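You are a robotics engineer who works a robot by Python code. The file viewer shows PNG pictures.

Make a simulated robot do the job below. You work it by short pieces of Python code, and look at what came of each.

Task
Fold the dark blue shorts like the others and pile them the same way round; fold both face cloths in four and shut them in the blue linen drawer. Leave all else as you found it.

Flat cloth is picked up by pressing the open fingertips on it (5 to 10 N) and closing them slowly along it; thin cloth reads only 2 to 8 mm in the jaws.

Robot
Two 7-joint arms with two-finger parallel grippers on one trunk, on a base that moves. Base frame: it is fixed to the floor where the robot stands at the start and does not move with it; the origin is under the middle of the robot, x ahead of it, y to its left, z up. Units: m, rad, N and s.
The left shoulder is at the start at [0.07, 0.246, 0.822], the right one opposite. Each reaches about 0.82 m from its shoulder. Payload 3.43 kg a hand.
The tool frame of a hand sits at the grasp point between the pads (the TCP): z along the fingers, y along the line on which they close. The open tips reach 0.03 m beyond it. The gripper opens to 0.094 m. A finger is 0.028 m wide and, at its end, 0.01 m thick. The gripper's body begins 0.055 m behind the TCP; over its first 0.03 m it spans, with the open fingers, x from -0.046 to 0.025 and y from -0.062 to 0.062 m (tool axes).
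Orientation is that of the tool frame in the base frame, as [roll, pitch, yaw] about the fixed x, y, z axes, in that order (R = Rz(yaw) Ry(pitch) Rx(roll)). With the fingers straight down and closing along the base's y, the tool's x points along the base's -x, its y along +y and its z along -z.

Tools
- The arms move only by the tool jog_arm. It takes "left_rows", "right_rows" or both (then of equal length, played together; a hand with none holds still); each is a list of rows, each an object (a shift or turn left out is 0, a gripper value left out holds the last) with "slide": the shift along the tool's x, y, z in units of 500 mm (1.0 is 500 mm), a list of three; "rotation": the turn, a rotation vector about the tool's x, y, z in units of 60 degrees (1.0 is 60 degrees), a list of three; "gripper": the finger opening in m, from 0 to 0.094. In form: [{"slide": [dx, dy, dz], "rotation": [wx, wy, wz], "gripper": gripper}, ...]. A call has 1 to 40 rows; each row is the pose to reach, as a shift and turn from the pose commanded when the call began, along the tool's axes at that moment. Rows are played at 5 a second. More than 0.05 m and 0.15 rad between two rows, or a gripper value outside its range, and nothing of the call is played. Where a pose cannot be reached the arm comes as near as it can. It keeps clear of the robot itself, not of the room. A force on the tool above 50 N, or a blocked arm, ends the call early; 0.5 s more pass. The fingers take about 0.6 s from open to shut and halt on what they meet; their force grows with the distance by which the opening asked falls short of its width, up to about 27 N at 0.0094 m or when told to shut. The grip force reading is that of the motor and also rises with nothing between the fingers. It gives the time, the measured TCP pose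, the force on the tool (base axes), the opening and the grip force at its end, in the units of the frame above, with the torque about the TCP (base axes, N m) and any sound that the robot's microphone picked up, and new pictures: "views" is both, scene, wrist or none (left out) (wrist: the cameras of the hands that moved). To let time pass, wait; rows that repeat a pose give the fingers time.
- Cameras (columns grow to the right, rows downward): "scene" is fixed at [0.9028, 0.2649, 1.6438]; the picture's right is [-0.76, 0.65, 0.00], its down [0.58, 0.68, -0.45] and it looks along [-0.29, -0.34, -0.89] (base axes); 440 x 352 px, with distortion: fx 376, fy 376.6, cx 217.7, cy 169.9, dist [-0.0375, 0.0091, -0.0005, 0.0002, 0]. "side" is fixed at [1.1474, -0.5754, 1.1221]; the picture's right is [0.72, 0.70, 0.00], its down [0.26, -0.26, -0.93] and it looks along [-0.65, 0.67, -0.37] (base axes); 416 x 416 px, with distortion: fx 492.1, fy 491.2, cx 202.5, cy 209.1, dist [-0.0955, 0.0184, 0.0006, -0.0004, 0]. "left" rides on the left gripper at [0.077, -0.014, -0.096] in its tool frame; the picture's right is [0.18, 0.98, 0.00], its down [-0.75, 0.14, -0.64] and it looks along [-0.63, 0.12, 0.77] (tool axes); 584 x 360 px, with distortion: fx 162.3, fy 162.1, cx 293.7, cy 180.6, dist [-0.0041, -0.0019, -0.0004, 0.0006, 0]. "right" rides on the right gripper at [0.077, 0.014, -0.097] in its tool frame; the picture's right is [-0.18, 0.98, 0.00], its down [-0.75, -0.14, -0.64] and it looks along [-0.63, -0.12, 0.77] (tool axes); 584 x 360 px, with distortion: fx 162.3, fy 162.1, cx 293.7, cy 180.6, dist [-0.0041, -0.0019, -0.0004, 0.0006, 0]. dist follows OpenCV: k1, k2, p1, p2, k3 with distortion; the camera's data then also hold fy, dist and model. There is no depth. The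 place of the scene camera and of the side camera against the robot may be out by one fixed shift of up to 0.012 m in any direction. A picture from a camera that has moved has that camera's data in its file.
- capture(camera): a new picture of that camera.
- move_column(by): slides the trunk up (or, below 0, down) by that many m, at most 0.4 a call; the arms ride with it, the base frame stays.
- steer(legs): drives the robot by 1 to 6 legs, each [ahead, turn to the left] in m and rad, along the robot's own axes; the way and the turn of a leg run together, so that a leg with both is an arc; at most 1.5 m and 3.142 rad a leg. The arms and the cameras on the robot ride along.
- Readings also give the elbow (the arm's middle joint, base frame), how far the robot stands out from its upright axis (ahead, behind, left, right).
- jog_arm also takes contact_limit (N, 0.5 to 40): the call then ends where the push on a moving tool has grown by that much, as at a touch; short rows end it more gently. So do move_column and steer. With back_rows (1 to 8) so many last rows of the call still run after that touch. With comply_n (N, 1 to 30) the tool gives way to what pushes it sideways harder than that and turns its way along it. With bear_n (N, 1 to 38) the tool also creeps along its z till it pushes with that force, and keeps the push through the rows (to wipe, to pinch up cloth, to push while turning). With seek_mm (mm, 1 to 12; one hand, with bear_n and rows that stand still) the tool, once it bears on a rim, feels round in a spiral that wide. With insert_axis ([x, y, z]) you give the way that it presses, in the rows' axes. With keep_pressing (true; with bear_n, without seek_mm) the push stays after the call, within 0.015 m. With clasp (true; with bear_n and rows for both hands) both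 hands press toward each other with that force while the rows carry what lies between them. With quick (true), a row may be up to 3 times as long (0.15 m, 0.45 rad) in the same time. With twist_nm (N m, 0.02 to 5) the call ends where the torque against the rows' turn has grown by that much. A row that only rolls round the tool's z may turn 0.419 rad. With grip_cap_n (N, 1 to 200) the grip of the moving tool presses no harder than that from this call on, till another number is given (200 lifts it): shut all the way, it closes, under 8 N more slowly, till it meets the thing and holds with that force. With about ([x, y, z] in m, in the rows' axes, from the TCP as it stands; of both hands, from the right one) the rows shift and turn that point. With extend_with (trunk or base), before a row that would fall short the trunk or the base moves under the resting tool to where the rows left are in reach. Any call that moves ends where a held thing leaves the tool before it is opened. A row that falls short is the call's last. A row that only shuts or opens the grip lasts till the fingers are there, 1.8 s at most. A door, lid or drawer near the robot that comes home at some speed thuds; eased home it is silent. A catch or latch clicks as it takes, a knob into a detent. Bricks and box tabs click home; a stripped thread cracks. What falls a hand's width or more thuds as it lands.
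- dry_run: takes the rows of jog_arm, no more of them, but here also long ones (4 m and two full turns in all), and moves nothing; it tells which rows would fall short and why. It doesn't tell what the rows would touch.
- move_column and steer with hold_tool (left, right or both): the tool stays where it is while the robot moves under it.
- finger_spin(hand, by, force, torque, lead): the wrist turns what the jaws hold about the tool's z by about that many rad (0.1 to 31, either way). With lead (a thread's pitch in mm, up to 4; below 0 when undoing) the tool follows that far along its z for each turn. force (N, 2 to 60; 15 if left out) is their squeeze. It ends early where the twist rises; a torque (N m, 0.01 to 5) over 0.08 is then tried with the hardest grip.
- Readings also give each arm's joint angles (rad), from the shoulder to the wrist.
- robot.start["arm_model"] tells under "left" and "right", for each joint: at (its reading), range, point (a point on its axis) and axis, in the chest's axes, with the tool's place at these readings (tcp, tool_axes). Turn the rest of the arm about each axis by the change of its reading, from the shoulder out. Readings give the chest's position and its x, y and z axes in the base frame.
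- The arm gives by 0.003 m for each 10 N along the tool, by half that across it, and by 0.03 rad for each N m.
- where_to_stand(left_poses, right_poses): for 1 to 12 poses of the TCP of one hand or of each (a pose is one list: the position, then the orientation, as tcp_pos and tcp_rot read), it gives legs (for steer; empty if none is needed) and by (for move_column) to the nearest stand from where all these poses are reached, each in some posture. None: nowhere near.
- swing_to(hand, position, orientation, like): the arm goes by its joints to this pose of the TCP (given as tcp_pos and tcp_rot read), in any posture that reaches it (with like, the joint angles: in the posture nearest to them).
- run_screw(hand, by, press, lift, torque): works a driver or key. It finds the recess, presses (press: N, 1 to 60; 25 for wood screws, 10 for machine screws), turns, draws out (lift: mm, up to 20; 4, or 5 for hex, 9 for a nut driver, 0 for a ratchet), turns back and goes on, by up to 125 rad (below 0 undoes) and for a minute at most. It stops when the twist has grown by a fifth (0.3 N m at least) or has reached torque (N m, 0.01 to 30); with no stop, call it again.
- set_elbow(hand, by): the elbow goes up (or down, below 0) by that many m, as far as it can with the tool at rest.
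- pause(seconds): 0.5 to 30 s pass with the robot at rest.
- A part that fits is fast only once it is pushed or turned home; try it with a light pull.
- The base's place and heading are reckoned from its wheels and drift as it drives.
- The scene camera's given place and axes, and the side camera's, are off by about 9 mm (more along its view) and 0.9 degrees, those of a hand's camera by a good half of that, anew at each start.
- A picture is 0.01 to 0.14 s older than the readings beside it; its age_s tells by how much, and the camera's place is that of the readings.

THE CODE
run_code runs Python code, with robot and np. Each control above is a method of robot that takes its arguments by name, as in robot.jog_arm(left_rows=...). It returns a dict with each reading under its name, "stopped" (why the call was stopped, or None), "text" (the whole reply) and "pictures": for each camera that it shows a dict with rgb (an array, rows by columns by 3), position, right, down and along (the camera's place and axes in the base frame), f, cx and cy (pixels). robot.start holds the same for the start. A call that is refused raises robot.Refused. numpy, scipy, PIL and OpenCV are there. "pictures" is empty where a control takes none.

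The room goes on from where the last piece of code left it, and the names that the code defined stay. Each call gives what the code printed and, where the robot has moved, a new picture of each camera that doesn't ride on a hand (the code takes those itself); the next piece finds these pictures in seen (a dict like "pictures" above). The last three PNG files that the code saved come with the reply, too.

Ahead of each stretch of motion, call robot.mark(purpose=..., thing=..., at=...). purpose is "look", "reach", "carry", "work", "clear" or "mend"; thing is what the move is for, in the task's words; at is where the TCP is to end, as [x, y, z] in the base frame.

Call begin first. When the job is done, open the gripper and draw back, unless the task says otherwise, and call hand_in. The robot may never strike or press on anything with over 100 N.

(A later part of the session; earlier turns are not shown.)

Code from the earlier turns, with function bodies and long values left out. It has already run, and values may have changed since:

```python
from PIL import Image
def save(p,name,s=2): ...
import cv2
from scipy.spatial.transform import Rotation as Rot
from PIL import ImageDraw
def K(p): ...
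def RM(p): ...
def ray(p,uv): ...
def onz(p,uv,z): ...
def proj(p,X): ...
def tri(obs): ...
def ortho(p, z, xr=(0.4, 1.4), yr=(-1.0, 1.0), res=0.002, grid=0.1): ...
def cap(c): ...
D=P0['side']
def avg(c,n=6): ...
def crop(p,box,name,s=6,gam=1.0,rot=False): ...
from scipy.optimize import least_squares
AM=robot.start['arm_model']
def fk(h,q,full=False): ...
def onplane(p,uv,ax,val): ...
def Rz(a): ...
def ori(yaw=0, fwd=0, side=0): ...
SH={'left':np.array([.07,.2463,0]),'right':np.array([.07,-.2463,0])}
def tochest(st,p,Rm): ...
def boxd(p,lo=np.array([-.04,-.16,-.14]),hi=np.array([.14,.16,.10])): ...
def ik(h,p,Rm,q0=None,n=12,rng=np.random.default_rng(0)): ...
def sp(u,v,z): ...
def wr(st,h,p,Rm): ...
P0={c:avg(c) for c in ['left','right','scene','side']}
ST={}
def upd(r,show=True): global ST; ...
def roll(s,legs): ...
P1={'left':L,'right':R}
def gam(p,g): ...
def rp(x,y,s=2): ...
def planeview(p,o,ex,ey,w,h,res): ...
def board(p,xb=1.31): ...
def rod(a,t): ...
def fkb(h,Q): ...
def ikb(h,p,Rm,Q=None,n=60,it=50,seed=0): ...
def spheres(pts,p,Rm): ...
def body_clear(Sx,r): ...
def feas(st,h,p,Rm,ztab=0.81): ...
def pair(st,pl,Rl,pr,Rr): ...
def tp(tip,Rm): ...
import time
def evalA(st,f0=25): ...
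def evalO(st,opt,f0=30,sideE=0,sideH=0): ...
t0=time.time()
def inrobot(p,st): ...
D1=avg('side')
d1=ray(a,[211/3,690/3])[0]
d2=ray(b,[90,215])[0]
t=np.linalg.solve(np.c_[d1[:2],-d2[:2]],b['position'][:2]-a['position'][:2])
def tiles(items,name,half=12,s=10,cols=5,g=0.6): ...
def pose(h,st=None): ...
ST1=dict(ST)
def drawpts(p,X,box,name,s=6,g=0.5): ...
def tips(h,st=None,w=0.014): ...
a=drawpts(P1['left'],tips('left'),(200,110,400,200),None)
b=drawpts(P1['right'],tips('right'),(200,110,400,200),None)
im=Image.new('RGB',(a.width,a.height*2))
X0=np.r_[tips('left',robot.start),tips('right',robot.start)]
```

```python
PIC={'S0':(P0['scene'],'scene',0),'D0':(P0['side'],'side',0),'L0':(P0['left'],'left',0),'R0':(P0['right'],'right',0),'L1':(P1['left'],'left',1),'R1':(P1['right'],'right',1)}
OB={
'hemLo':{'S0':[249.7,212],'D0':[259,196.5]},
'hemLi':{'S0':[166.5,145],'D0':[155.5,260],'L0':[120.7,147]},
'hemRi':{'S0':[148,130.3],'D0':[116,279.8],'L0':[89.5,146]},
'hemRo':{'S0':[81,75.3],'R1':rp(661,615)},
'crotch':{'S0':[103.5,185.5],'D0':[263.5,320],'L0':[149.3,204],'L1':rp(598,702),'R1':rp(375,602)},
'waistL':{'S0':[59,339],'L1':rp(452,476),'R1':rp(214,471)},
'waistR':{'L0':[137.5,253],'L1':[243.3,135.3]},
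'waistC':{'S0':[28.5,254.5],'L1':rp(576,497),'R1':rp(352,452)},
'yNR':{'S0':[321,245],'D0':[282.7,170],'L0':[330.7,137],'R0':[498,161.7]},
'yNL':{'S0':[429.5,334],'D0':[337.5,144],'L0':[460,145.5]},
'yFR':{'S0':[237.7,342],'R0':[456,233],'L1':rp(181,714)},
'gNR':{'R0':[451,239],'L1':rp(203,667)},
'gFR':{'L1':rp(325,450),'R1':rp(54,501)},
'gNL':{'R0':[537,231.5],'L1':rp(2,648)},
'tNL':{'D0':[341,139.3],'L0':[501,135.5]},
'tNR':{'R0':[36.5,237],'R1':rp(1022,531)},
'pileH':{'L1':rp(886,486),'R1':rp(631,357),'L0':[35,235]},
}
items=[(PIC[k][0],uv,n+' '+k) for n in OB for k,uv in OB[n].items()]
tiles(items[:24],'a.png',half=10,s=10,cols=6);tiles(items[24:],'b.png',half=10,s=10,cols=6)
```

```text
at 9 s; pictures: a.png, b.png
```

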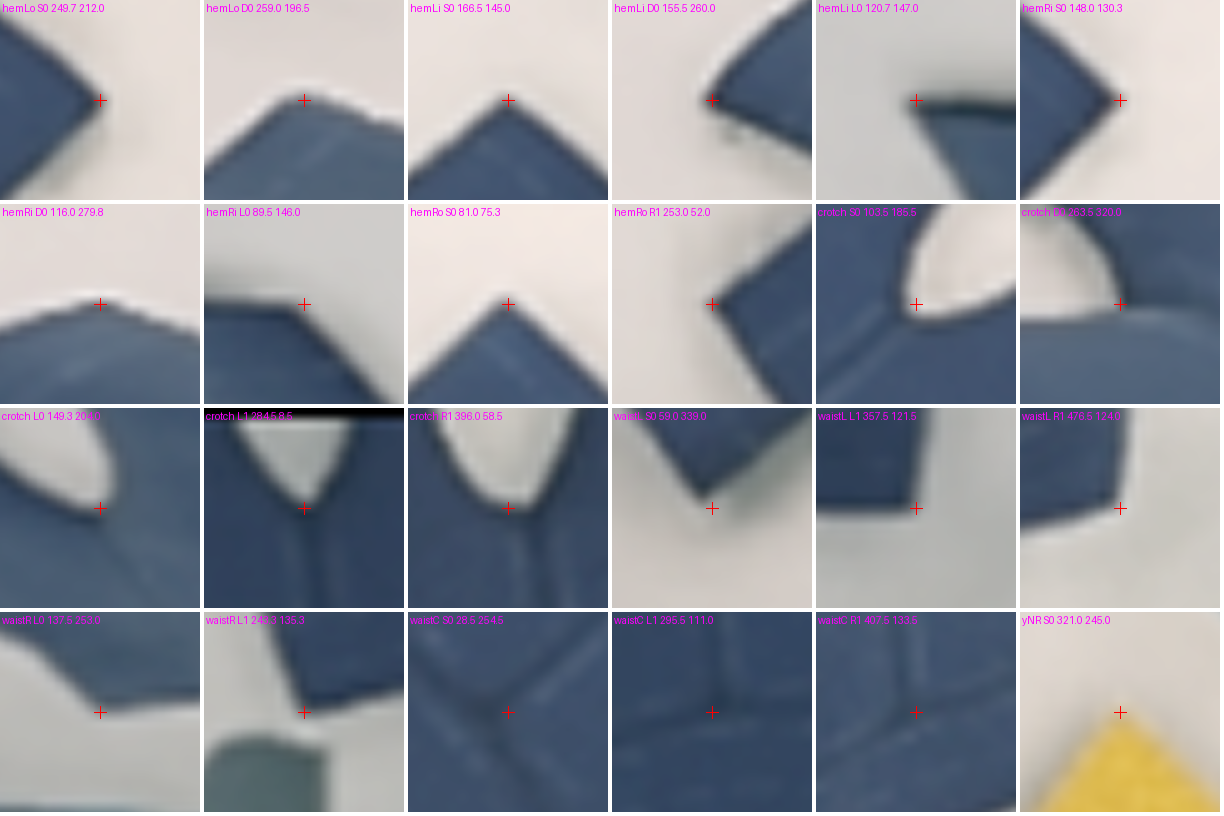

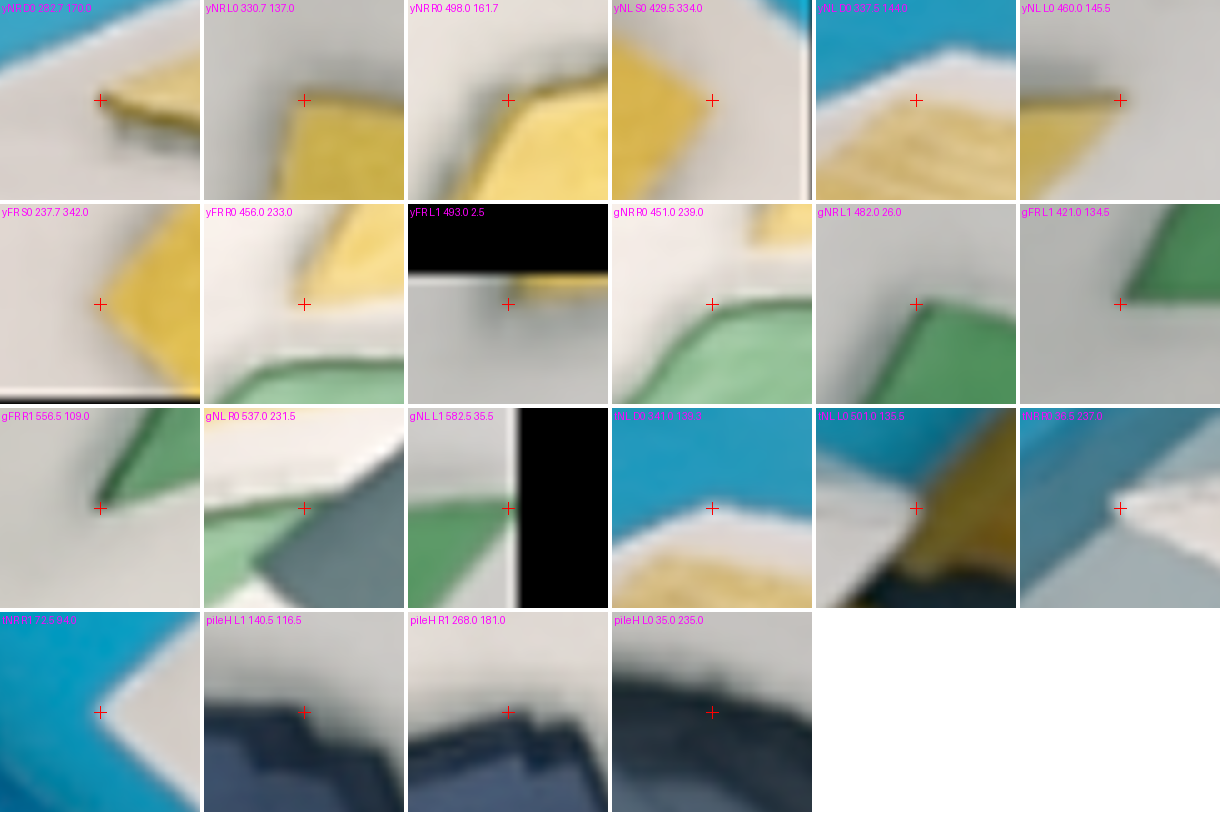

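```python
def adj(n,k,du,dv): OB[n][k]=[OB[n][k][0]+du,OB[n][k][1]+dv]
adj('hemLo','S0',.5,0);adj('hemLo','D0',-.5,-.5);adj('hemLi','S0',0,-.4);adj('hemLi','D0',-.7,0);adj('hemLi','L0',-1.2,.1)
adj('hemRi','L0',-.8,0);adj('hemRo','S0',0,-.3);adj('crotch','S0',-.9,1.2);adj('crotch','L0',0,1);adj('crotch','L1',.3,.3);adj('crotch','R1',2,.3);adj('crotch','D0',.3,.3)
adj('waistL','S0',-.9,-.3);adj('waistL','L1',-.1,.6);adj('waistL','R1',-.2,-.2);adj('waistR','L1',-.3,0);adj('waistC','S0',-2,0);adj('waistC','L1',.6,-.5);adj('waistC','R1',-.8,0)
adj('yNR','L0',-1.2,-.6);adj('yNR','R0',.5,-.2);adj('yNL','L0',.9,-.5);adj('yNL','D0',-.5,0);adj('yFR','R0',-1.2,.3);adj('yFR','L1',.3,-.5);adj('gNR','R0',0,1);adj('gNR','L1',.4,-.4);adj('gFR','R1',-.4,.3)
adj('tNR','R0',-.9,0);del OB['gNL'];del OB['pileH']['L0'];adj('pileH','L1',-.3,-.7);adj('pileH','R1',1.8,0)
OB['h1']={'L0':[328.5,89],'R0':[470,115.5]};OB['h2']={'L0':[379,95],'R0':[530,102]};OB['foot1']={'L0':[365,80],'R0':[431,66]};OB['foot2']={'L0':[62,43],'R0':[173,139]}
# fingertip observations: (picture, hand, state, x sign, y sign, outward offset, pixel)
TIP=[('L1','left',ST1,1,-1,0,[245.7,139.3]),('L1','left',ST1,1,1,0,[347.8,156.5]),('L1','left',ST1,-1,1,0,[338.2,176.5]),
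('R1','right',ST1,1,-1,0,[235.0,153.2]),('R1','right',ST1,-1,-1,0,[245.7,176.5]),('R1','right',ST1,1,1,0,[342.5,134.5]),
('D0','right',robot.start,0,-1,.004,[23.8,117.0]),('D0','right',robot.start,0,1,.004,[79,108]),('D0','left',robot.start,0,-1,.004,[226.5,88.8]),('D0','left',robot.start,0,1,.004,[261.5,83.5]),
('S0','right',robot.start,0,-1,.004,[247.8,40.8]),('S0','right',robot.start,0,1,.004,[278.2,65.3]),('S0','left',robot.start,-1,-1,.004,[303.3,162.2]),('S0','left',robot.start,-1,1,.004,[343.7,198.3])]
CAMS=['scene','side','left','right'];CAL={c:np.zeros(6) for c in CAMS};DR={0:np.zeros(3),1:np.zeros(3)}
BASE={0:np.array([0.003,0]),1:np.array([0.474,-0.246])}
def corr(p,c,dr=None,b=None):
    q=dict(p);M=RM(p);M=np.array(Rot.from_matrix(M).as_matrix());o=np.array(p['position'])+c[:3]@M;M=Rot.from_rotvec(c[3:]).as_matrix()@M
    if dr is not None:
        Q=Rz(np.degrees(dr[2]));b3=np.r_[b,0];o=Q@(o-b3)+b3+np.r_[dr[:2],0];M=M@Q.T
    q['position']=o;q['right'],q['down'],q['along']=M;return q
ZP={'foot1':(0.015,.01),'foot2':(0.015,.01)}
def ba(show=True):
    global CAL,DR,PT,TW
    names=list(OB);sts=[s for s in BASE if s!=0]
    X0=np.array([tri([(PIC[k][0],uv) for k,uv in OB[n].items()])[0] for n in names])
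    def un(x):
        cal={c:x[6*i:6*i+6] for i,c in enumerate(CAMS)};o=24
        dr={0:np.zeros(3)}
        for s in sts: dr[s]=x[o:o+3];o+=3
        return cal,dr,x[o],x[o+1:].reshape(-1,3)
    def res(x,det=False):
        cal,dr,tw,X=un(x);r=[];lab=[]
        pc={k:corr(p,cal[c],dr[s] if c in('left','right') else None,BASE[s]) for k,(p,c,s) in PIC.items()}
        for k in PIC:
            ii=[i for i,n in enumerate(names) if k in OB[n]]
            if ii: r+=list(proj(pc[k],X[ii])[0]-np.array([OB[names[i]][k] for i in ii]));lab+=[(names[i],k) for i in ii]
        for k,h,st,sx,sy,off,uv in TIP:
            p,Rm=pose(h,st);P=p+Rm@[sx*tw,sy*(st[h+'_opening']/2+off),0.03];r.append(proj(corr(PIC[k][0],cal[PIC[k][1]]),P)[0][0]-uv);lab.append(('tip',k))
        if det: return lab,np.array(r)
        pr=[cal[c]/np.r_[[.008 if c in('scene','side') else .003]*3,[.01 if c in('scene','side') else .006]*3] for c in CAMS]+[dr[s]/[.01,.01,.015] for s in sts]
        pz=[(X[names.index(n),2]-z)/sg for n,(z,sg) in ZP.items()]
        return np.r_[np.ravel(r)/0.6,np.concatenate(pr),pz]
    x0=np.r_[np.zeros(24+3*len(sts)),0.012,X0.ravel()]
    r=least_squares(res,x0,loss='soft_l1',x_scale=0.01);CAL,DR,TW,X=un(r.x);PT=dict(zip(names,X))
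    if show:
        lab,e=res(r.x,True);print('rms',np.sqrt((e**2).mean()),[(l,v.round(1)) for l,v in zip(lab,e) if np.abs(v).max()>1.2])
        print({c:v.round(4) for c,v in CAL.items()},DR,TW)
        for n in PT: print(n,PT[n].round(4))
ba()
```

```text
rms 0.36622267576221523 [(('hemRi', 'D0'), array([1.3, 0.3])), (('hemRi', 'L0'), array([-1.3, -0.1])), (('tip', 'S0'), array([1.5, 0. ]))]
{'scene': array([ 0.0034,  0.0011, -0.0023,  0.0018,  0.0043, -0.0006]), 'side': array([ 0.0004, -0.0003,  0.0086,  0.0151,  0.004 ,  0.0018]), 'left': array([-0.0019, -0.0021, -0.0092,  0.0013,  0.0037, -0.0044]), 'right': array([ 0.0027,  0.0001, -0.0004, -0.0053, -0.0028, -0.0045])} {0: array([0., 0., 0.]), 1: array([-3.88964340e-03, -1.18904269e-05, -3.25206349e-03])} 0.01302577061083208
hemLo [0.6434 0.0803 0.8099]
hemLi [ 0.6836 -0.1955  0.8031]
hemRi [ 0.6923 -0.2639  0.8037]
hemRo [ 0.7326 -0.5404  0.8093]
crotch [ 0.8751 -0.2027  0.8034]
waistL [1.1315 0.0299 0.8162]
waistR [ 1.1839 -0.3542  0.8131]
waistC [ 1.0985 -0.1716  0.8096]
yNR [0.5763 0.2442 0.8048]
yNL [0.5442 0.522  0.8048]
yFR [0.8551 0.2718 0.8047]
gNR [0.8958 0.2757 0.8048]
gFR [1.1741 0.2648 0.8078]
tNL [0.5127 0.5966 0.7972]
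tNR [ 0.6293 -1.081   0.797 ]
pileH [ 1.1208 -0.6819  0.8089]
h1 [0.511  0.2367 0.703 ]
h2 [0.5007 0.3522 0.7079]
foot1 [0.5313 0.578  0.0175]
foot2 [ 0.6498 -1.0683  0.0173]
at 9 s; pictures: none, as the robot has not moved
```

```python
C=np.array([0.875,-0.2034,0]);YA=8.1;A=Rz(YA);ZT=0.797
def foldpath(s,r,p=1.2,hmax=0.95):
    # s 0..1 -> (signed distance from fold line, height)
    a=np.pi*s;c,sn=-np.cos(a),np.sin(a);k=(abs(c)**p+abs(sn)**p)**(-1/p);v=r*k*c;h=r*k*sn
    m=hmax*r;h=-np.log(np.exp(-h/(.03*r))+np.exp(-(m+.02*r)/(.03*r)))*.03*r
    return v,max(h,0)
def fold1(s):
    vw,hw=foldpath(s,0.16);vh,hh=foldpath(s,0.278)
    Rw=ori(YA,30,-20*s);Rh=ori(YA,0,0)
    return tp(sp(.265,vw,ZT+hw+.02*s),Rw),Rw,tp(sp(-.168,vh,ZT+hh+.02*s),Rh),Rh
ss=[0,.15,.3,.5,.6,.7,.85,1]
for z in(1.05,1.13):
  for st in [(0.40,-0.07,-50),(0.42,-0.06,-45),(0.36,-0.02,-50),(0.36,-0.02,-35),(0.33,0.02,-35),(0.33,0.02,-20),(0.33,0.02,-10),(0.35,0.02,-15),(0.35,0.06,-20)]:
    print(z,st,[pair(st+(z,),*fold1(s)) for s in ss])
```

```text
1.05 (0.4, -0.07, -50) [0.078, 0.073, 0.063, 0.027, 0.013, 0.0, 'R', 'R']
1.05 (0.42, -0.06, -45) [0.1, 0.098, 0.085, 0.048, 0.031, 0.005, 'R', 'R']
1.05 (0.36, -0.02, -50) ['L', 0.061, 0.054, 0.026, 0.016, 0.009, 'R', 'R']
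1.05 (0.36, -0.02, -35) ['L', 'L', 0.084, 0.067, 0.054, 0.042, 0.024, 'R']
1.05 (0.33, 0.02, -35) ['L', 'L', 'L', 0.068, 0.058, 0.049, 0.032, 0.012]
1.05 (0.33, 0.02, -20) ['L', 'L', 'L', 'L', 'L', 0.078, 0.067, 0.043]
1.05 (0.33, 0.02, -10) ['L', 'L', 'L', 'L', 'L', 'L', 0.054, 0.065]
1.05 (0.35, 0.02, -15) ['L', 'L', 'L', 'L', 'L', 0.063, 0.08, 0.055]
1.05 (0.35, 0.06, -20) ['L', 'L', 'L', 'L', 'L', 0.067, 0.083, 0.059]
1.13 (0.4, -0.07, -50) [0.074, 0.075, 0.064, 0.038, 0.021, 0.001, 'R', 'R']
1.13 (0.42, -0.06, -45) [0.098, 0.1, 0.089, 0.057, 0.039, 0.005, 'R', 'R']
1.13 (0.36, -0.02, -50) ['L', 0.064, 0.06, 0.038, 0.025, 0.015, 'R', 'R']
1.13 (0.36, -0.02, -35) ['L', 'L', 0.085, 0.077, 0.062, 0.047, 0.026, 'R']
1.13 (0.33, 0.02, -35) ['L', 'L', 'L', 0.078, 0.066, 0.055, 0.035, 0.006]
1.13 (0.33, 0.02, -20) ['L', 'L', 'L', 'L', 'L', 0.079, 0.069, 0.04]
1.13 (0.33, 0.02, -10) ['L', 'L', 'L', 'L', 'L', 'L', 0.046, 0.063]
1.13 (0.35, 0.02, -15) ['L', 'L', 'L', 'L', 'L', 0.064, 0.082, 0.052]
1.13 (0.35, 0.06, -20) ['L', 'L', 'L', 'L', 'L', 0.069, 0.085, 0.057]
at 9 s; pictures: none, as the robot has not moved
```

```python
def mkrows(p0,R0,poses):
    rows=[]
    for ps in poses:
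        p,Rm=ps[0],ps[1]
        row={'slide':[float(v) for v in R0.T@(np.array(p)-p0)/0.5],'rotation':[float(v) for v in Rot.from_matrix(R0.T@Rm).as_rotvec()/(np.pi/3)]}
        if len(ps)>2 and ps[2] is not None: row['gripper']=float(ps[2])
        rows.append(row)
    return rows
def cur():
    b=ST['robot x, y, heading'];return (b[0],b[1],np.degrees(b[2]),ST['chest position'][2])
def asnow(st,p,Rm):
    a,b=tochest(st,p,Rm);x,y,hd,z=cur();return Rz(hd)@a+[x,y,z],Rz(hd)@b
def dry(L=None,R=None):
    kw={}
    if L: kw['left_rows']=mkrows(*pose('left'),L)
    if R: kw['right_rows']=mkrows(*pose('right'),R)
    try: r=robot.dry_run(**kw);print(r['text']);return r
    except robot.Refused as e: print('refused',e)
def fold1(s):
    vw,hw=foldpath(s,0.16);vh,hh=foldpath(s,0.278)
    Rw=ori(YA,30,-25*min(1,s/.6));Rh=ori(YA,0,0)
    return tp(sp(.265,vw,ZT+hw+.02*s),Rw),Rw,tp(sp(-.168,vh,ZT+hh+.02*s),Rh),Rh
def lerpst(a,b,t): return tuple(np.array(a)*(1-t)+np.array(b)*t)
z=1.052
S1=(0.42,-0.06,-46,z);S1b=(0.347,0.016,-46,z);S2=(0.347,0.016,-22,z)
seq=[(S1,s) for s in(0,.1,.2,.3,.4,.5,.6)]+[(lerpst(S1,S1b,.5),.6),(S1b,.6),(lerpst(S1b,S2,.5),.6),(S2,.6)]+[(S2,s) for s in(.7,.8,.9,1)]
print([pair(st,*fold1(s)) for st,s in seq])
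Ls=[asnow(st,*fold1(s)[:2]) for st,s in seq];Rs=[asnow(st,*fold1(s)[2:]) for st,s in seq]
r=dry(Ls,Rs);print(r.keys())
```

```text
[0.098, 0.098, 0.092, 0.083, 0.068, 0.046, 0.029, 0.033, 0.033, 0.064, 0.095, 0.083, 0.07, 0.055, 0.038]
every row is in reach
dict_keys(['stopped', 'text', 'every row is in reach', 'pictures'])
at 9 s; pictures: scene, side
```

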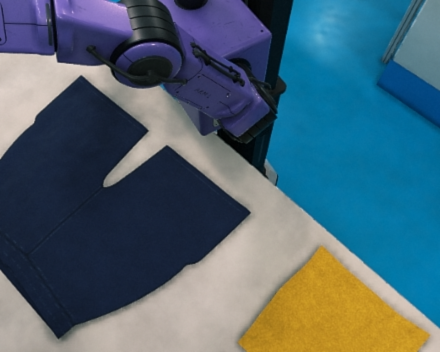

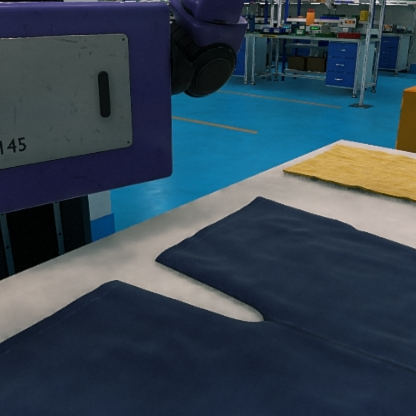

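```python
from scipy.optimize import minimize
def xedge(y): return 0.554-0.0695*y
def sweep(s,legs,n=8):
    out=[];s=np.array(s)
    for d,t in legs:
        out+=[roll(s,[(d*k/n,t*k/n)]) for k in range(1,n+1)];s=roll(s,[(d,t)])
    return np.array(out)
COL=np.array([[-.06,.12],[-.06,-.12],[-.2,.12],[-.2,-.12]])
def colclear(s,legs):
    w=sweep(s,legs);c,sn=np.cos(w[:,2:]),np.sin(w[:,2:])
    X=w[:,:1]+c*COL[:,0]-sn*COL[:,1];Y=w[:,1:2]+sn*COL[:,0]+c*COL[:,1]
    return (xedge(Y)-X-np.where((Y>.2)&(Y<.4),.04,0)).min(1)
def plan_legs(goal,n=3,margin=0.035,tries=30,extra=None):
    s=ST['robot x, y, heading'];g=np.array([goal[0],goal[1],np.radians(goal[2])]);best=None;rng=np.random.default_rng(1)
    cons=[{'type':'eq','fun':lambda v:roll(s,v.reshape(-1,2))-g},{'type':'ineq','fun':lambda v:colclear(s,v.reshape(-1,2))-margin}]
    if extra: cons.append({'type':'ineq','fun':lambda v:extra(sweep(s,v.reshape(-1,2)))})
    for i in range(tries):
        r=minimize(lambda v:np.sqrt(v[0::2]**2+(.3*v[1::2])**2+1e-6).sum(),rng.normal(0,1,2*n)*np.tile([.2,.6],n),constraints=cons,method='SLSQP',options={'maxiter':100})
        if r.success and(best is None or r.fun<best.fun): best=r
    if best is None: return None
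    legs=[[round(float(a),4),round(float(b),4)] for a,b in best.x.reshape(-1,2)];print(legs,'cost',round(best.fun,3),'clear',colclear(s,legs).min().round(3));return legs
l2=plan_legs(S1,2);l3=plan_legs(S1,3)
```

```text
[[-0.0881, -1.267], [-0.2035, 0.0656], [0.0841, 0.5615]] cost 0.783 clear 0.035
at 9 s; pictures: none, as the robot has not moved
```

```python
robot.mark(purpose='reach',thing='dark blue shorts',at=[0.91,-0.33,1.24])
r=upd(robot.steer(legs=l3))
L=avg('left');R=avg('right');P2={'left':L,'right':R};ST2=dict(ST)
crop(L,(0,0,584,360),'a.png',2,0.7,True);crop(R,(0,0,584,360),'b.png',2,0.7,True)
a=board(corr(L,CAL['left']),1.30);b=board(corr(R,CAL['right']),1.30);im=Image.new('RGB',(a.width,a.height*2));im.paste(a,(0,0));im.paste(b,(0,a.height));im.save('c.png')
```

```text
t 15.7 stopped: None base [0.4227, -0.0632, -0.777] chest z 1.0522
  left [0.9176, -0.3217, 1.2435] [-3.136, 0.0, 2.363] F [0.1, -0.1, -0.1] op 0.094 g 0.1 elb [0.749, -0.067, 1.292]
  right [0.5848, -0.456, 1.2198] [3.14, 0.002, 2.363] F [0.5, -0.2, -0.2] op 0.094 g 0.1 elb [0.278, -0.476, 1.275]
at 16 s; pictures: scene, side, a.png, b.png, c.png
```

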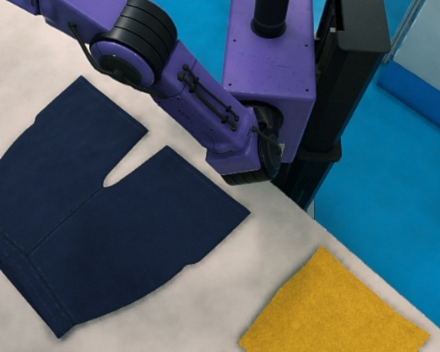

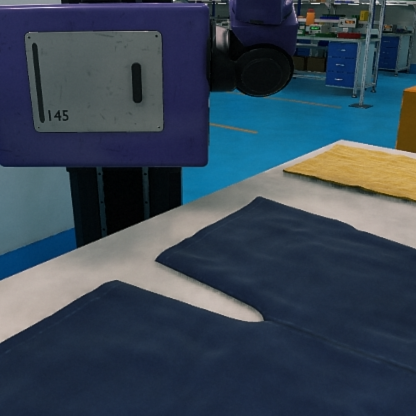

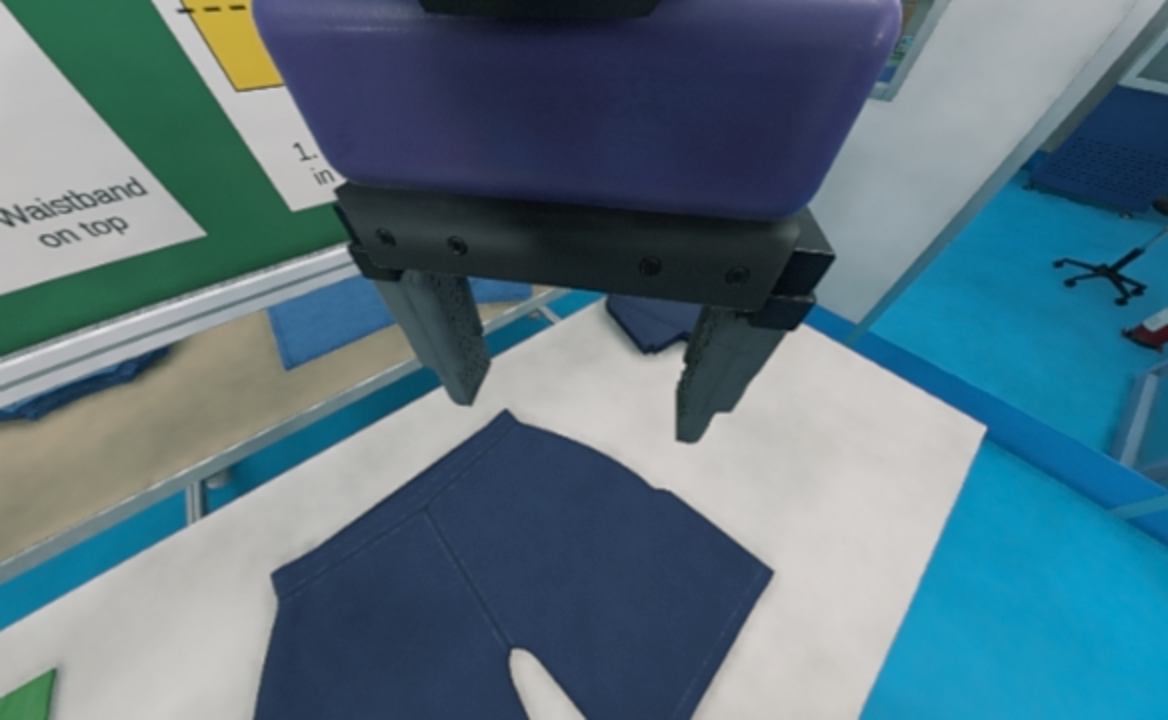

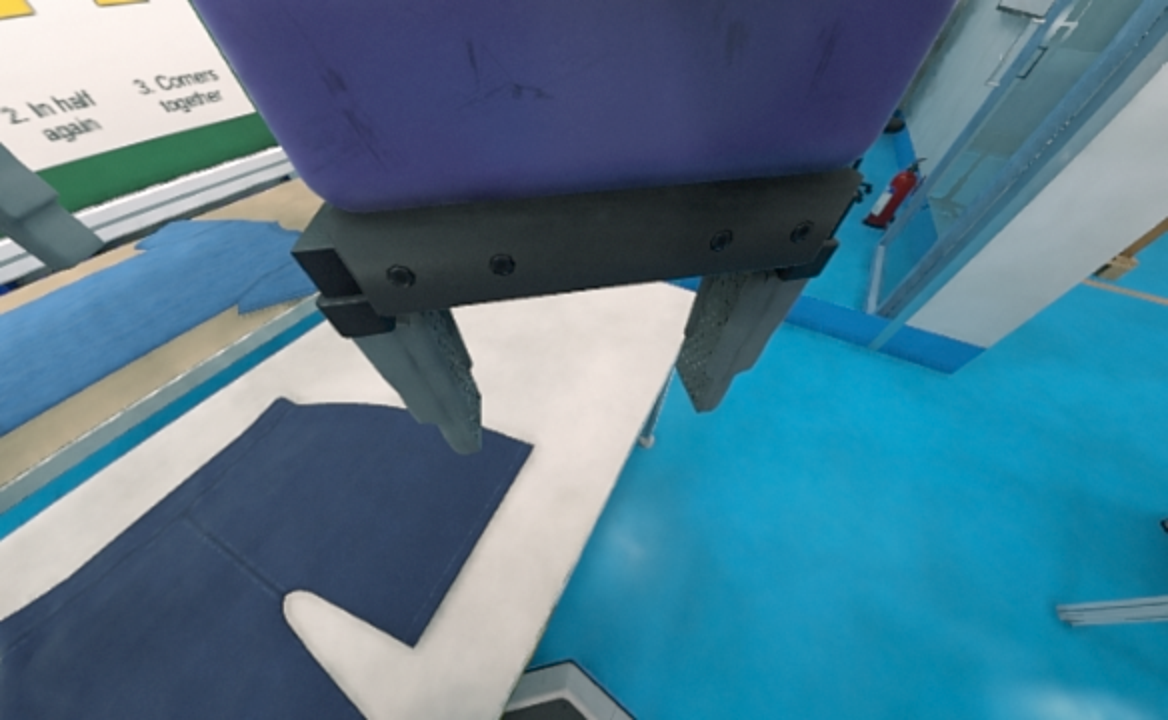

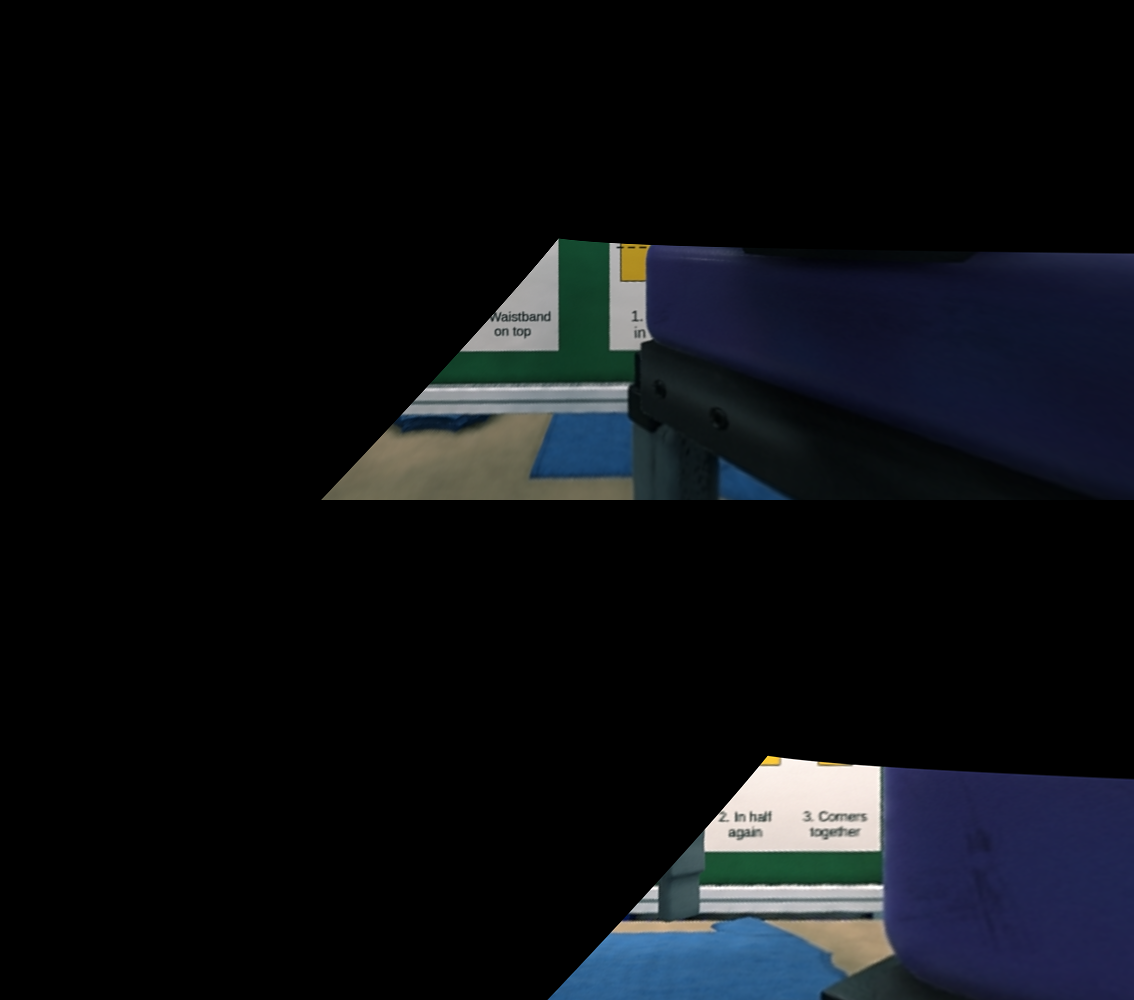

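```python
PIC['L2']=(L,'left',2);PIC['R2']=(R,'right',2);BASE[2]=np.array(ST['robot x, y, heading'][:2])
for n,uv in dict(waistR=rp(506,408),waistL=rp(271,573),hemRo=rp(774,572),crotch=rp(512,649),tNR=rp(987,427),gFR=rp(56,668),waistC=rp(426,509)).items(): OB[n]['L2']=uv
for n,uv in dict(hemRo=rp(534,446),hemRi=rp(413,647),crotch=rp(285,595),waistR=rp(280,397),tNR=rp(657,282)).items(): OB[n]['R2']=uv
ba()
DRIFT=(DR[2].copy(),BASE[2].copy())
def o2w(p,Rm=None):
    dr,b=DRIFT;Q=Rz(np.degrees(dr[2]));b3=np.r_[b,0];q=Q@(np.array(p)-b3)+b3+np.r_[dr[:2],0]
    return q if Rm is None else (q,Q@Rm)
def w2o(p,Rm=None):
    dr,b=DRIFT;Q=Rz(np.degrees(dr[2])).T;b3=np.r_[b,0];q=Q@(np.array(p)-b3-np.r_[dr[:2],0])+b3
    return q if Rm is None else (q,Q@Rm)
def wpose(h): return o2w(*pose(h))
def wtip(h): p,Rm=wpose(h);return p+.03*Rm[:,2]
def wst():
    x,y,hd,z=cur();p=o2w([x,y,0]);return (p[0],p[1],hd+np.degrees(DRIFT[0][2]),z)
def look(c,n=4):
    p=avg(c,n);return corr(p,CAL[c],*DRIFT) if c in('left','right') else corr(p,CAL[c])
from scipy.spatial.transform import Slerp
from scipy.interpolate import CubicSpline,PchipInterpolator
def interp(start,ways,n=None,vmax=0.042,wmax=0.125,ease=True):
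    # ways: (pos,R[,grip]); smooth path through them; returns function of t in 0..1 and the rows it needs
    P=np.array([start[0]]+[w[0] for w in ways]);Rs=Rot.from_matrix([start[1]]+[w[1] for w in ways])
    g=[start[2]]
    for w in ways: g.append(w[2] if len(w)>2 and w[2] is not None else g[-1])
    d=np.maximum(np.maximum(np.linalg.norm(np.diff(P,axis=0),axis=1)/vmax,(Rs[1:]*Rs[:-1].inv()).magnitude()/wmax),.05)
    T=np.r_[0,np.cumsum(d)];f=PchipInterpolator(T/T[-1],P);sl=Slerp(T/T[-1],Rs)
    return (lambda t:(f(t),sl(t).as_matrix(),None if g[-1] is None else float(np.interp(t,T/T[-1],[g[-1] if v is None else v for v in g])))),T[-1]
CMD={}
def cmdpose(h):
    m=pose(h)
    if h in CMD and np.linalg.norm(CMD[h][0]-m[0])<0.004 and Rot.from_matrix(CMD[h][1]@m[1].T).magnitude()<0.02: return CMD[h]
    return m
def play(L=None,R=None,show=True,test=False,**kw):
    a={};last={}
    for h,ps in(('left',L),('right',R)):
        if ps:
            po=[w2o(q[0],q[1])+(q[2] if len(q)>2 else None,) for q in ps];a[h+'_rows']=mkrows(*cmdpose(h),po);last[h]=po[-1][:2]
    if test: r=robot.dry_run(**a);print(r['text']);return r
    r=upd(robot.jog_arm(**a,**kw),show)
    for h in last:
        if r['stopped'] or 'bear_n' in kw or 'comply_n' in kw: CMD.pop(h,None)
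        else: CMD[h]=last[h]
    return r
def ok_steps(st,ps):
    P=np.array([st[0]]+[q[0] for q in ps]);Rs=Rot.from_matrix([st[1]]+[q[1] for q in ps])
    return np.linalg.norm(np.diff(P,axis=0),axis=1).max()<0.048 and (Rs[1:]*Rs[:-1].inv()).magnitude().max()<0.145
def paths(L=None,R=None,vmax=0.042,wmax=0.125,nmin=2):
    F={};n=nmin;st={}
    for h,w in(('left',L),('right',R)):
        if w:
            g=any(len(q)>2 and q[2] is not None for q in w);st[h]=o2w(*cmdpose(h))+((min(.094,max(0,ST[h+'_opening'])) if g else None),)
            F[h],T=interp(st[h],w,vmax=vmax,wmax=wmax);n=max(n,int(np.ceil(T*1.15)))
    while True:
        t=np.arange(1,n+1)/n;t=np.clip(t-0.45*np.sin(2*np.pi*t)/(2*np.pi),0,1)
        out={h:[F[h](x) for x in t] for h in F}
        if all(ok_steps(st[h],out[h]) for h in F): return out.get('left'),out.get('right')
        n+=1
def go(L=None,R=None,vmax=0.042,wmax=0.125,nmin=2,test=False,**kw):
    l,r=paths(L,R,vmax,wmax,nmin);n=len(l or r)
    if test:
        k=np.unique(np.linspace(0,n-1,min(n,40)).round().astype(int));print(n,'rows');return play(l and [l[i] for i in k],r and [r[i] for i in k],test=True)
    for i in range(0,n,40):
        res=play(l and l[i:i+40],r and r[i:i+40],**kw)
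        if res['stopped']: break
    return res
print(wst())
print({n:((PT[n]-C)@A).round(3).tolist() for n in PT if n[:3] in('hem','wai','cro')})
```

```text
rms 2.0480101131182726 [(('hemRi', 'D0'), array([2. , 0.2])), (('tNR', 'R2'), array([-24. ,  -6.9])), (('tip', 'S0'), array([1.5, 0. ]))]
{'scene': array([ 0.0021,  0.0008, -0.0017,  0.0023,  0.0026, -0.0001]), 'side': array([0.0001, 0.0014, 0.0091, 0.0134, 0.0039, 0.0006]), 'left': array([-0.002 , -0.002 , -0.0091,  0.0005,  0.0033, -0.0045]), 'right': array([ 0.0029,  0.0001, -0.0006, -0.005 , -0.0018, -0.0036])} {0: array([0., 0., 0.]), 1: array([-0.00385959, -0.00037139, -0.00352922]), 2: array([ 0.00057373,  0.00180847, -0.0191541 ])} 0.013050422882258881
hemLo [0.6431 0.0803 0.8095]
hemLi [ 0.6833 -0.1955  0.8026]
hemRi [ 0.6924 -0.2634  0.8033]
hemRo [ 0.7321 -0.5414  0.8061]
crotch [ 0.8744 -0.2029  0.8023]
waistL [1.1321 0.0291 0.8147]
waistR [ 1.184  -0.3546  0.8123]
waistC [ 1.0981 -0.1719  0.8076]
yNR [0.5762 0.2442 0.8046]
yNL [0.544  0.5222 0.8047]
yFR [0.8548 0.2718 0.8045]
gNR [0.8955 0.2756 0.8047]
gFR [1.1758 0.2674 0.8044]
tNL [0.5125 0.5968 0.7973]
tNR [ 0.6297 -1.0806  0.7996]
pileH [ 1.121  -0.683   0.8081]
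h1 [0.511  0.237  0.7021]
h2 [0.5007 0.3528 0.7067]
foot1 [0.531  0.5779 0.016 ]
foot2 [ 0.6497 -1.0701  0.0156]
(np.float64(0.42327372957333814), np.float64(-0.06139152985214073), np.float64(-45.6162697679751), 1.0522)
{'hemLo': [-0.19, 0.314, 0.809], 'hemLi': [-0.189, 0.035, 0.803], 'hemRi': [-0.189, -0.034, 0.803], 'hemRo': [-0.189, -0.315, 0.806], 'crotch': [-0.0, 0.001, 0.802], 'waistL': [0.287, 0.194, 0.815], 'waistR': [0.285, -0.193, 0.812], 'waistC': [0.225, -0.0, 0.808]}
at 16 s; pictures: none, as the robot has not moved
```

```python
del OB['tNR']['R2'];ba(False);DRIFT=(DR[2].copy(),BASE[2].copy())
OP=0.046
Rw=ori(YA,30);Rh=ori(YA,0)
tw=sp(.268,-.195-.006+OP/2,ZT);th=sp(-.168,-.313-.006+OP/2,ZT)
up=np.array([0,0,1.])
Rm1=ori(-14,28)
Lw=[(np.array([1.0,-0.335,1.16]),Rm1,0.07)];Rw_=[(np.array([0.68,-0.49,1.08]),ori(-14,0),0.07)]
go(Lw+[(tp(tw+up*.05,Rw),Rw,OP)],Rw_+[(tp(th+up*.045,Rh),Rh,OP)],test=True)
robot.mark(purpose='reach',thing='dark blue shorts',at=[float(v) for v in w2o(tp(tw,Rw))])
go(Lw,Rw_)
L=look('left');crop(L,(0,0,584,360),'a.png',2,0.7,True);board(L,1.30).save('b.png')
go([(tp(tw+up*.05,Rw),Rw,OP)],[(tp(th+up*.04,Rh),Rh,OP)])
L=look('left');R=look('right')
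def both(name='c.png',g=0.6,box=(92,0,492,250),s=3,cams=None):
    ims=[]
    for p in cams or (L,R):
        a=gam(p,g)['rgb'][box[1]:box[3],box[0]:box[2]];ims.append(Image.fromarray(a).resize((a.shape[1]*s,a.shape[0]*s),Image.BICUBIC).rotate(180))
    im=Image.new('RGB',(ims[0].width,sum(i.height for i in ims)))
    for k,i in enumerate(ims): im.paste(i,(0,k*i.height))
    im.save(name)
both()
```

```text
17 rows
every row is in reach
t 17.9 stopped: None base [0.4227, -0.0632, -0.777] chest z 1.0523
  left [1.0051, -0.3261, 1.16] [3.14, 0.49, 2.916] F [-0.4, -1.3, -0.3] op 0.0698 g 0.2 elb [0.686, -0.064, 1.313]
  right [0.6872, -0.4867, 1.0796] [-3.142, -0.002, 2.915] F [0.1, 0.0, -0.3] op 0.0716 g 0.1 elb [0.365, -0.538, 1.19]
  >> left joints allow a turn about the tool's z of: [5.411, -0.698] | right joints allow a turn about the tool's z of: [2.967, -4.712]
t 20.4 stopped: None base [0.4227, -0.0632, -0.777] chest z 1.0523
  left [1.1554, -0.3324, 0.8723] [-3.14, 0.524, -2.984] F [-0.5, -2.2, -0.1] op 0.0458 g 0.1 elb [0.812, -0.156, 1.155]
  right [0.7577, -0.5152, 0.8661] [3.142, -0.004, -2.979] F [0.3, -0.7, 0.9] op 0.0464 g 0.1 elb [0.425, -0.553, 1.057]
  >> left joints allow a turn about the tool's z of: [4.887, -1.92] | right joints allow a turn about the tool's z of: [3.316, -4.014]
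at 20 s; pictures: scene, side, a.png, b.png, c.png
```

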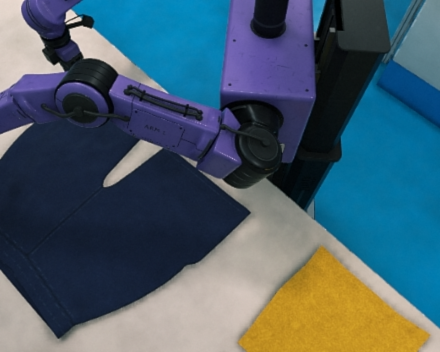

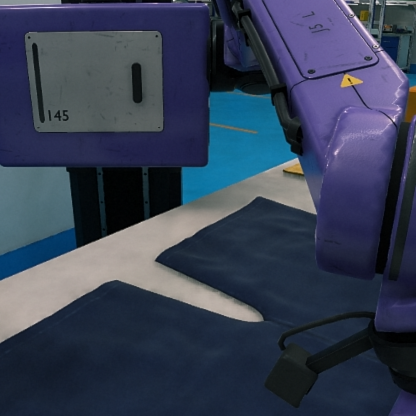

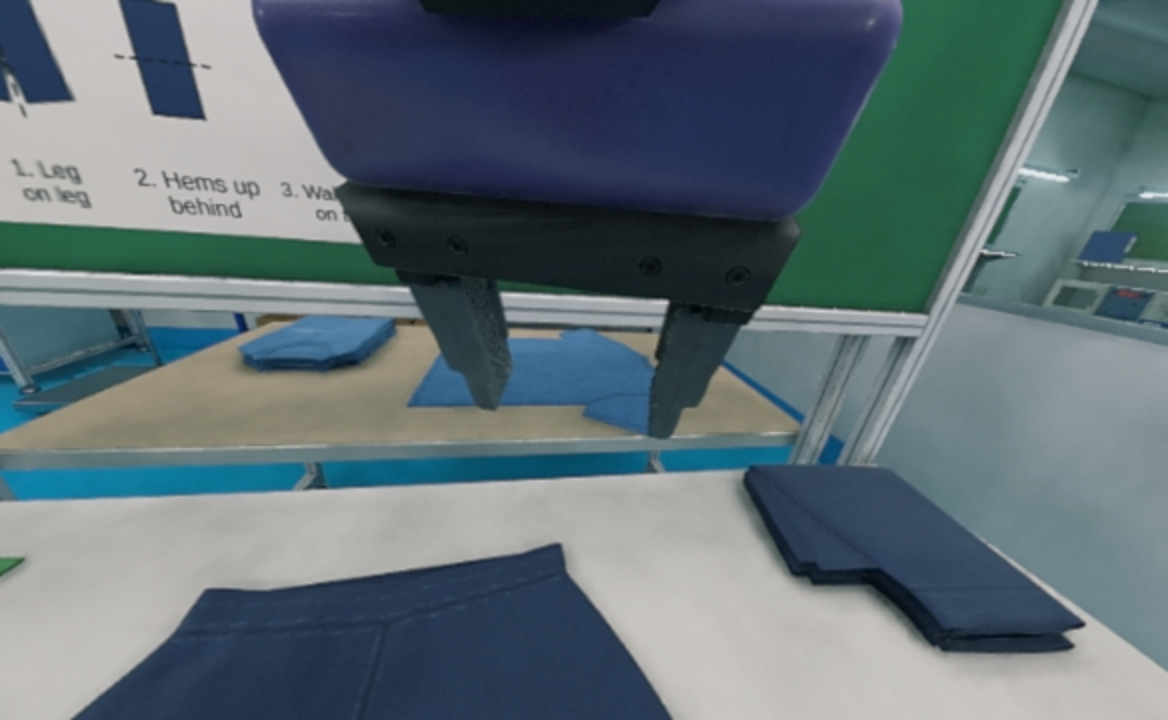

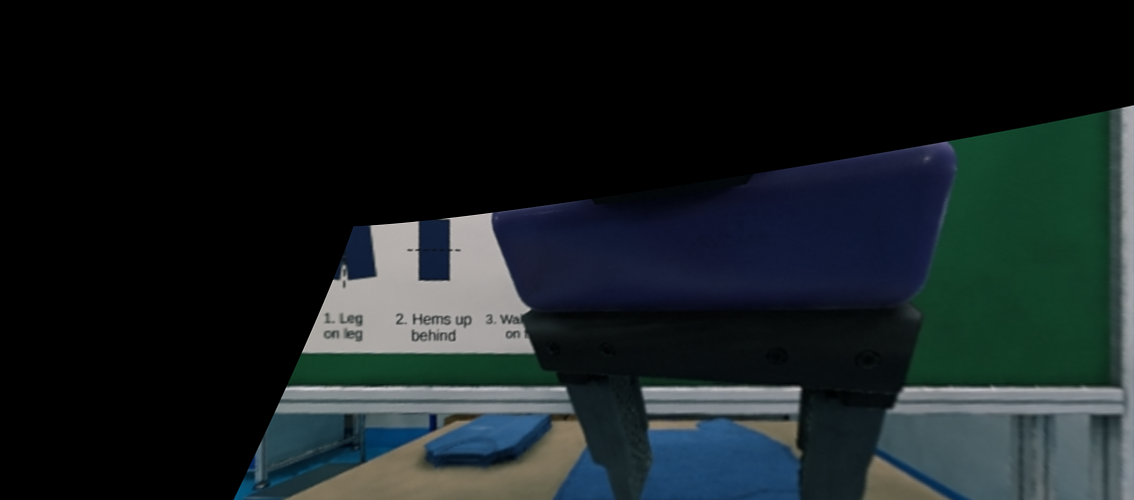

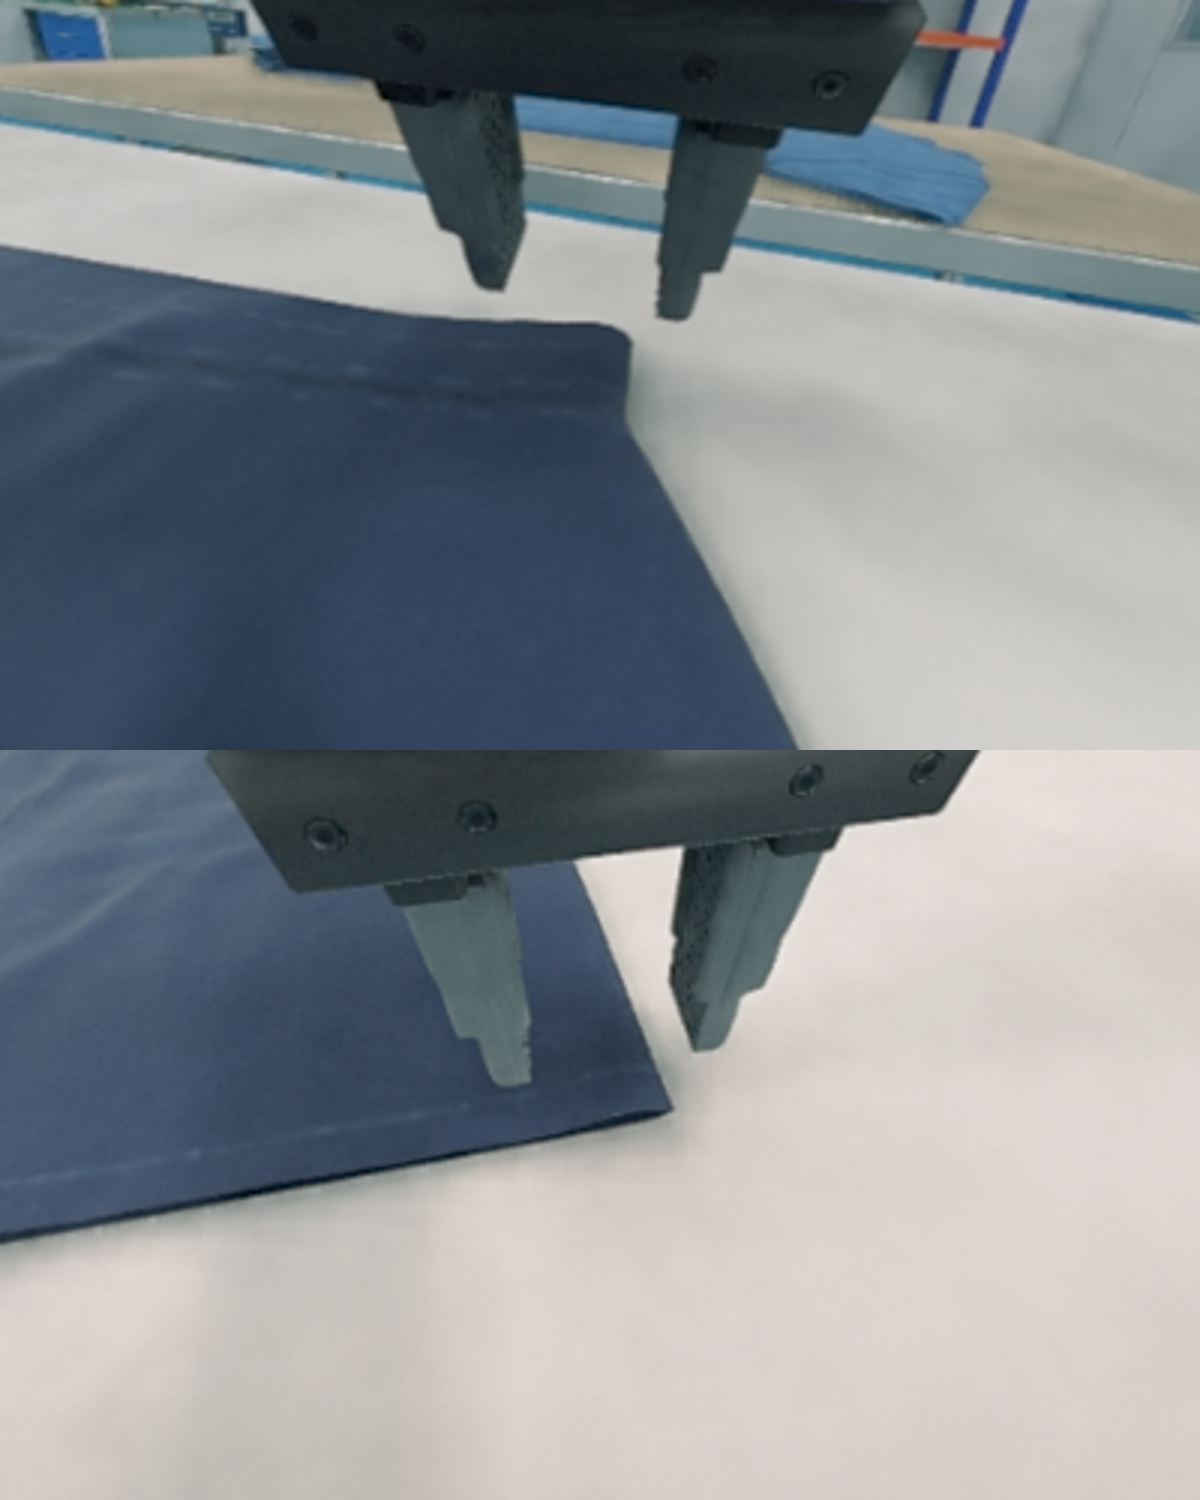

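```python
def top(p,c,z,half=0.08,res=0.0004,marks=(),g=0.6,yaw=0,lines=()):
    Q=Rz(yaw);ex=-Q[:,1];ey=-Q[:,0];o=np.array([c[0],c[1],z])-ex*half-ey*half
    im=planeview(gam(p,g),o,ex,ey,2*half,2*half,res);d=ImageDraw.Draw(im,'RGBA')
    f=lambda m:((np.array(m)-o)@ex/res,(np.array(m)-o)@ey/res)
    step=0.02 if half<0.13 else 0.05
    for k in np.arange(-int(half/step),int(half/step)+1):
        t=(half+k*step)/res;col=(255,255,0,110 if k==0 else 40);d.line([(t,0),(t,im.height)],fill=col);d.line([(0,t),(im.width,t)],fill=col)
    for m in marks: x,y=f(m);d.ellipse([x-2,y-2,x+2,y+2],fill=(255,0,0,255))
    for l in lines: d.line([f(m) for m in l],fill=(255,0,0,200))
    return im
def feet(tip,Rm,op): return [[tip+Rm@[a,s*(op/2+b),0] for a,b in((-.013,0),(.013,0),(.013,.01),(-.013,.01),(-.013,0))] for s in(-1,1)]
def side_by(ims,name):
    im=Image.new('RGB',(sum(i.width+4 for i in ims),max(i.height for i in ims)),'white');x=0
    for i in ims: im.paste(i,(x,0));x+=i.width+4
    im.save(name)
side_by([top(L,tw,0.812,lines=feet(tw,Rw,OP),yaw=YA,res=.0003),top(R,th,0.805,lines=feet(th,Rh,OP),yaw=YA,res=.0003)],'a.png')
```

```text
at 20 s; pictures: a.png
```

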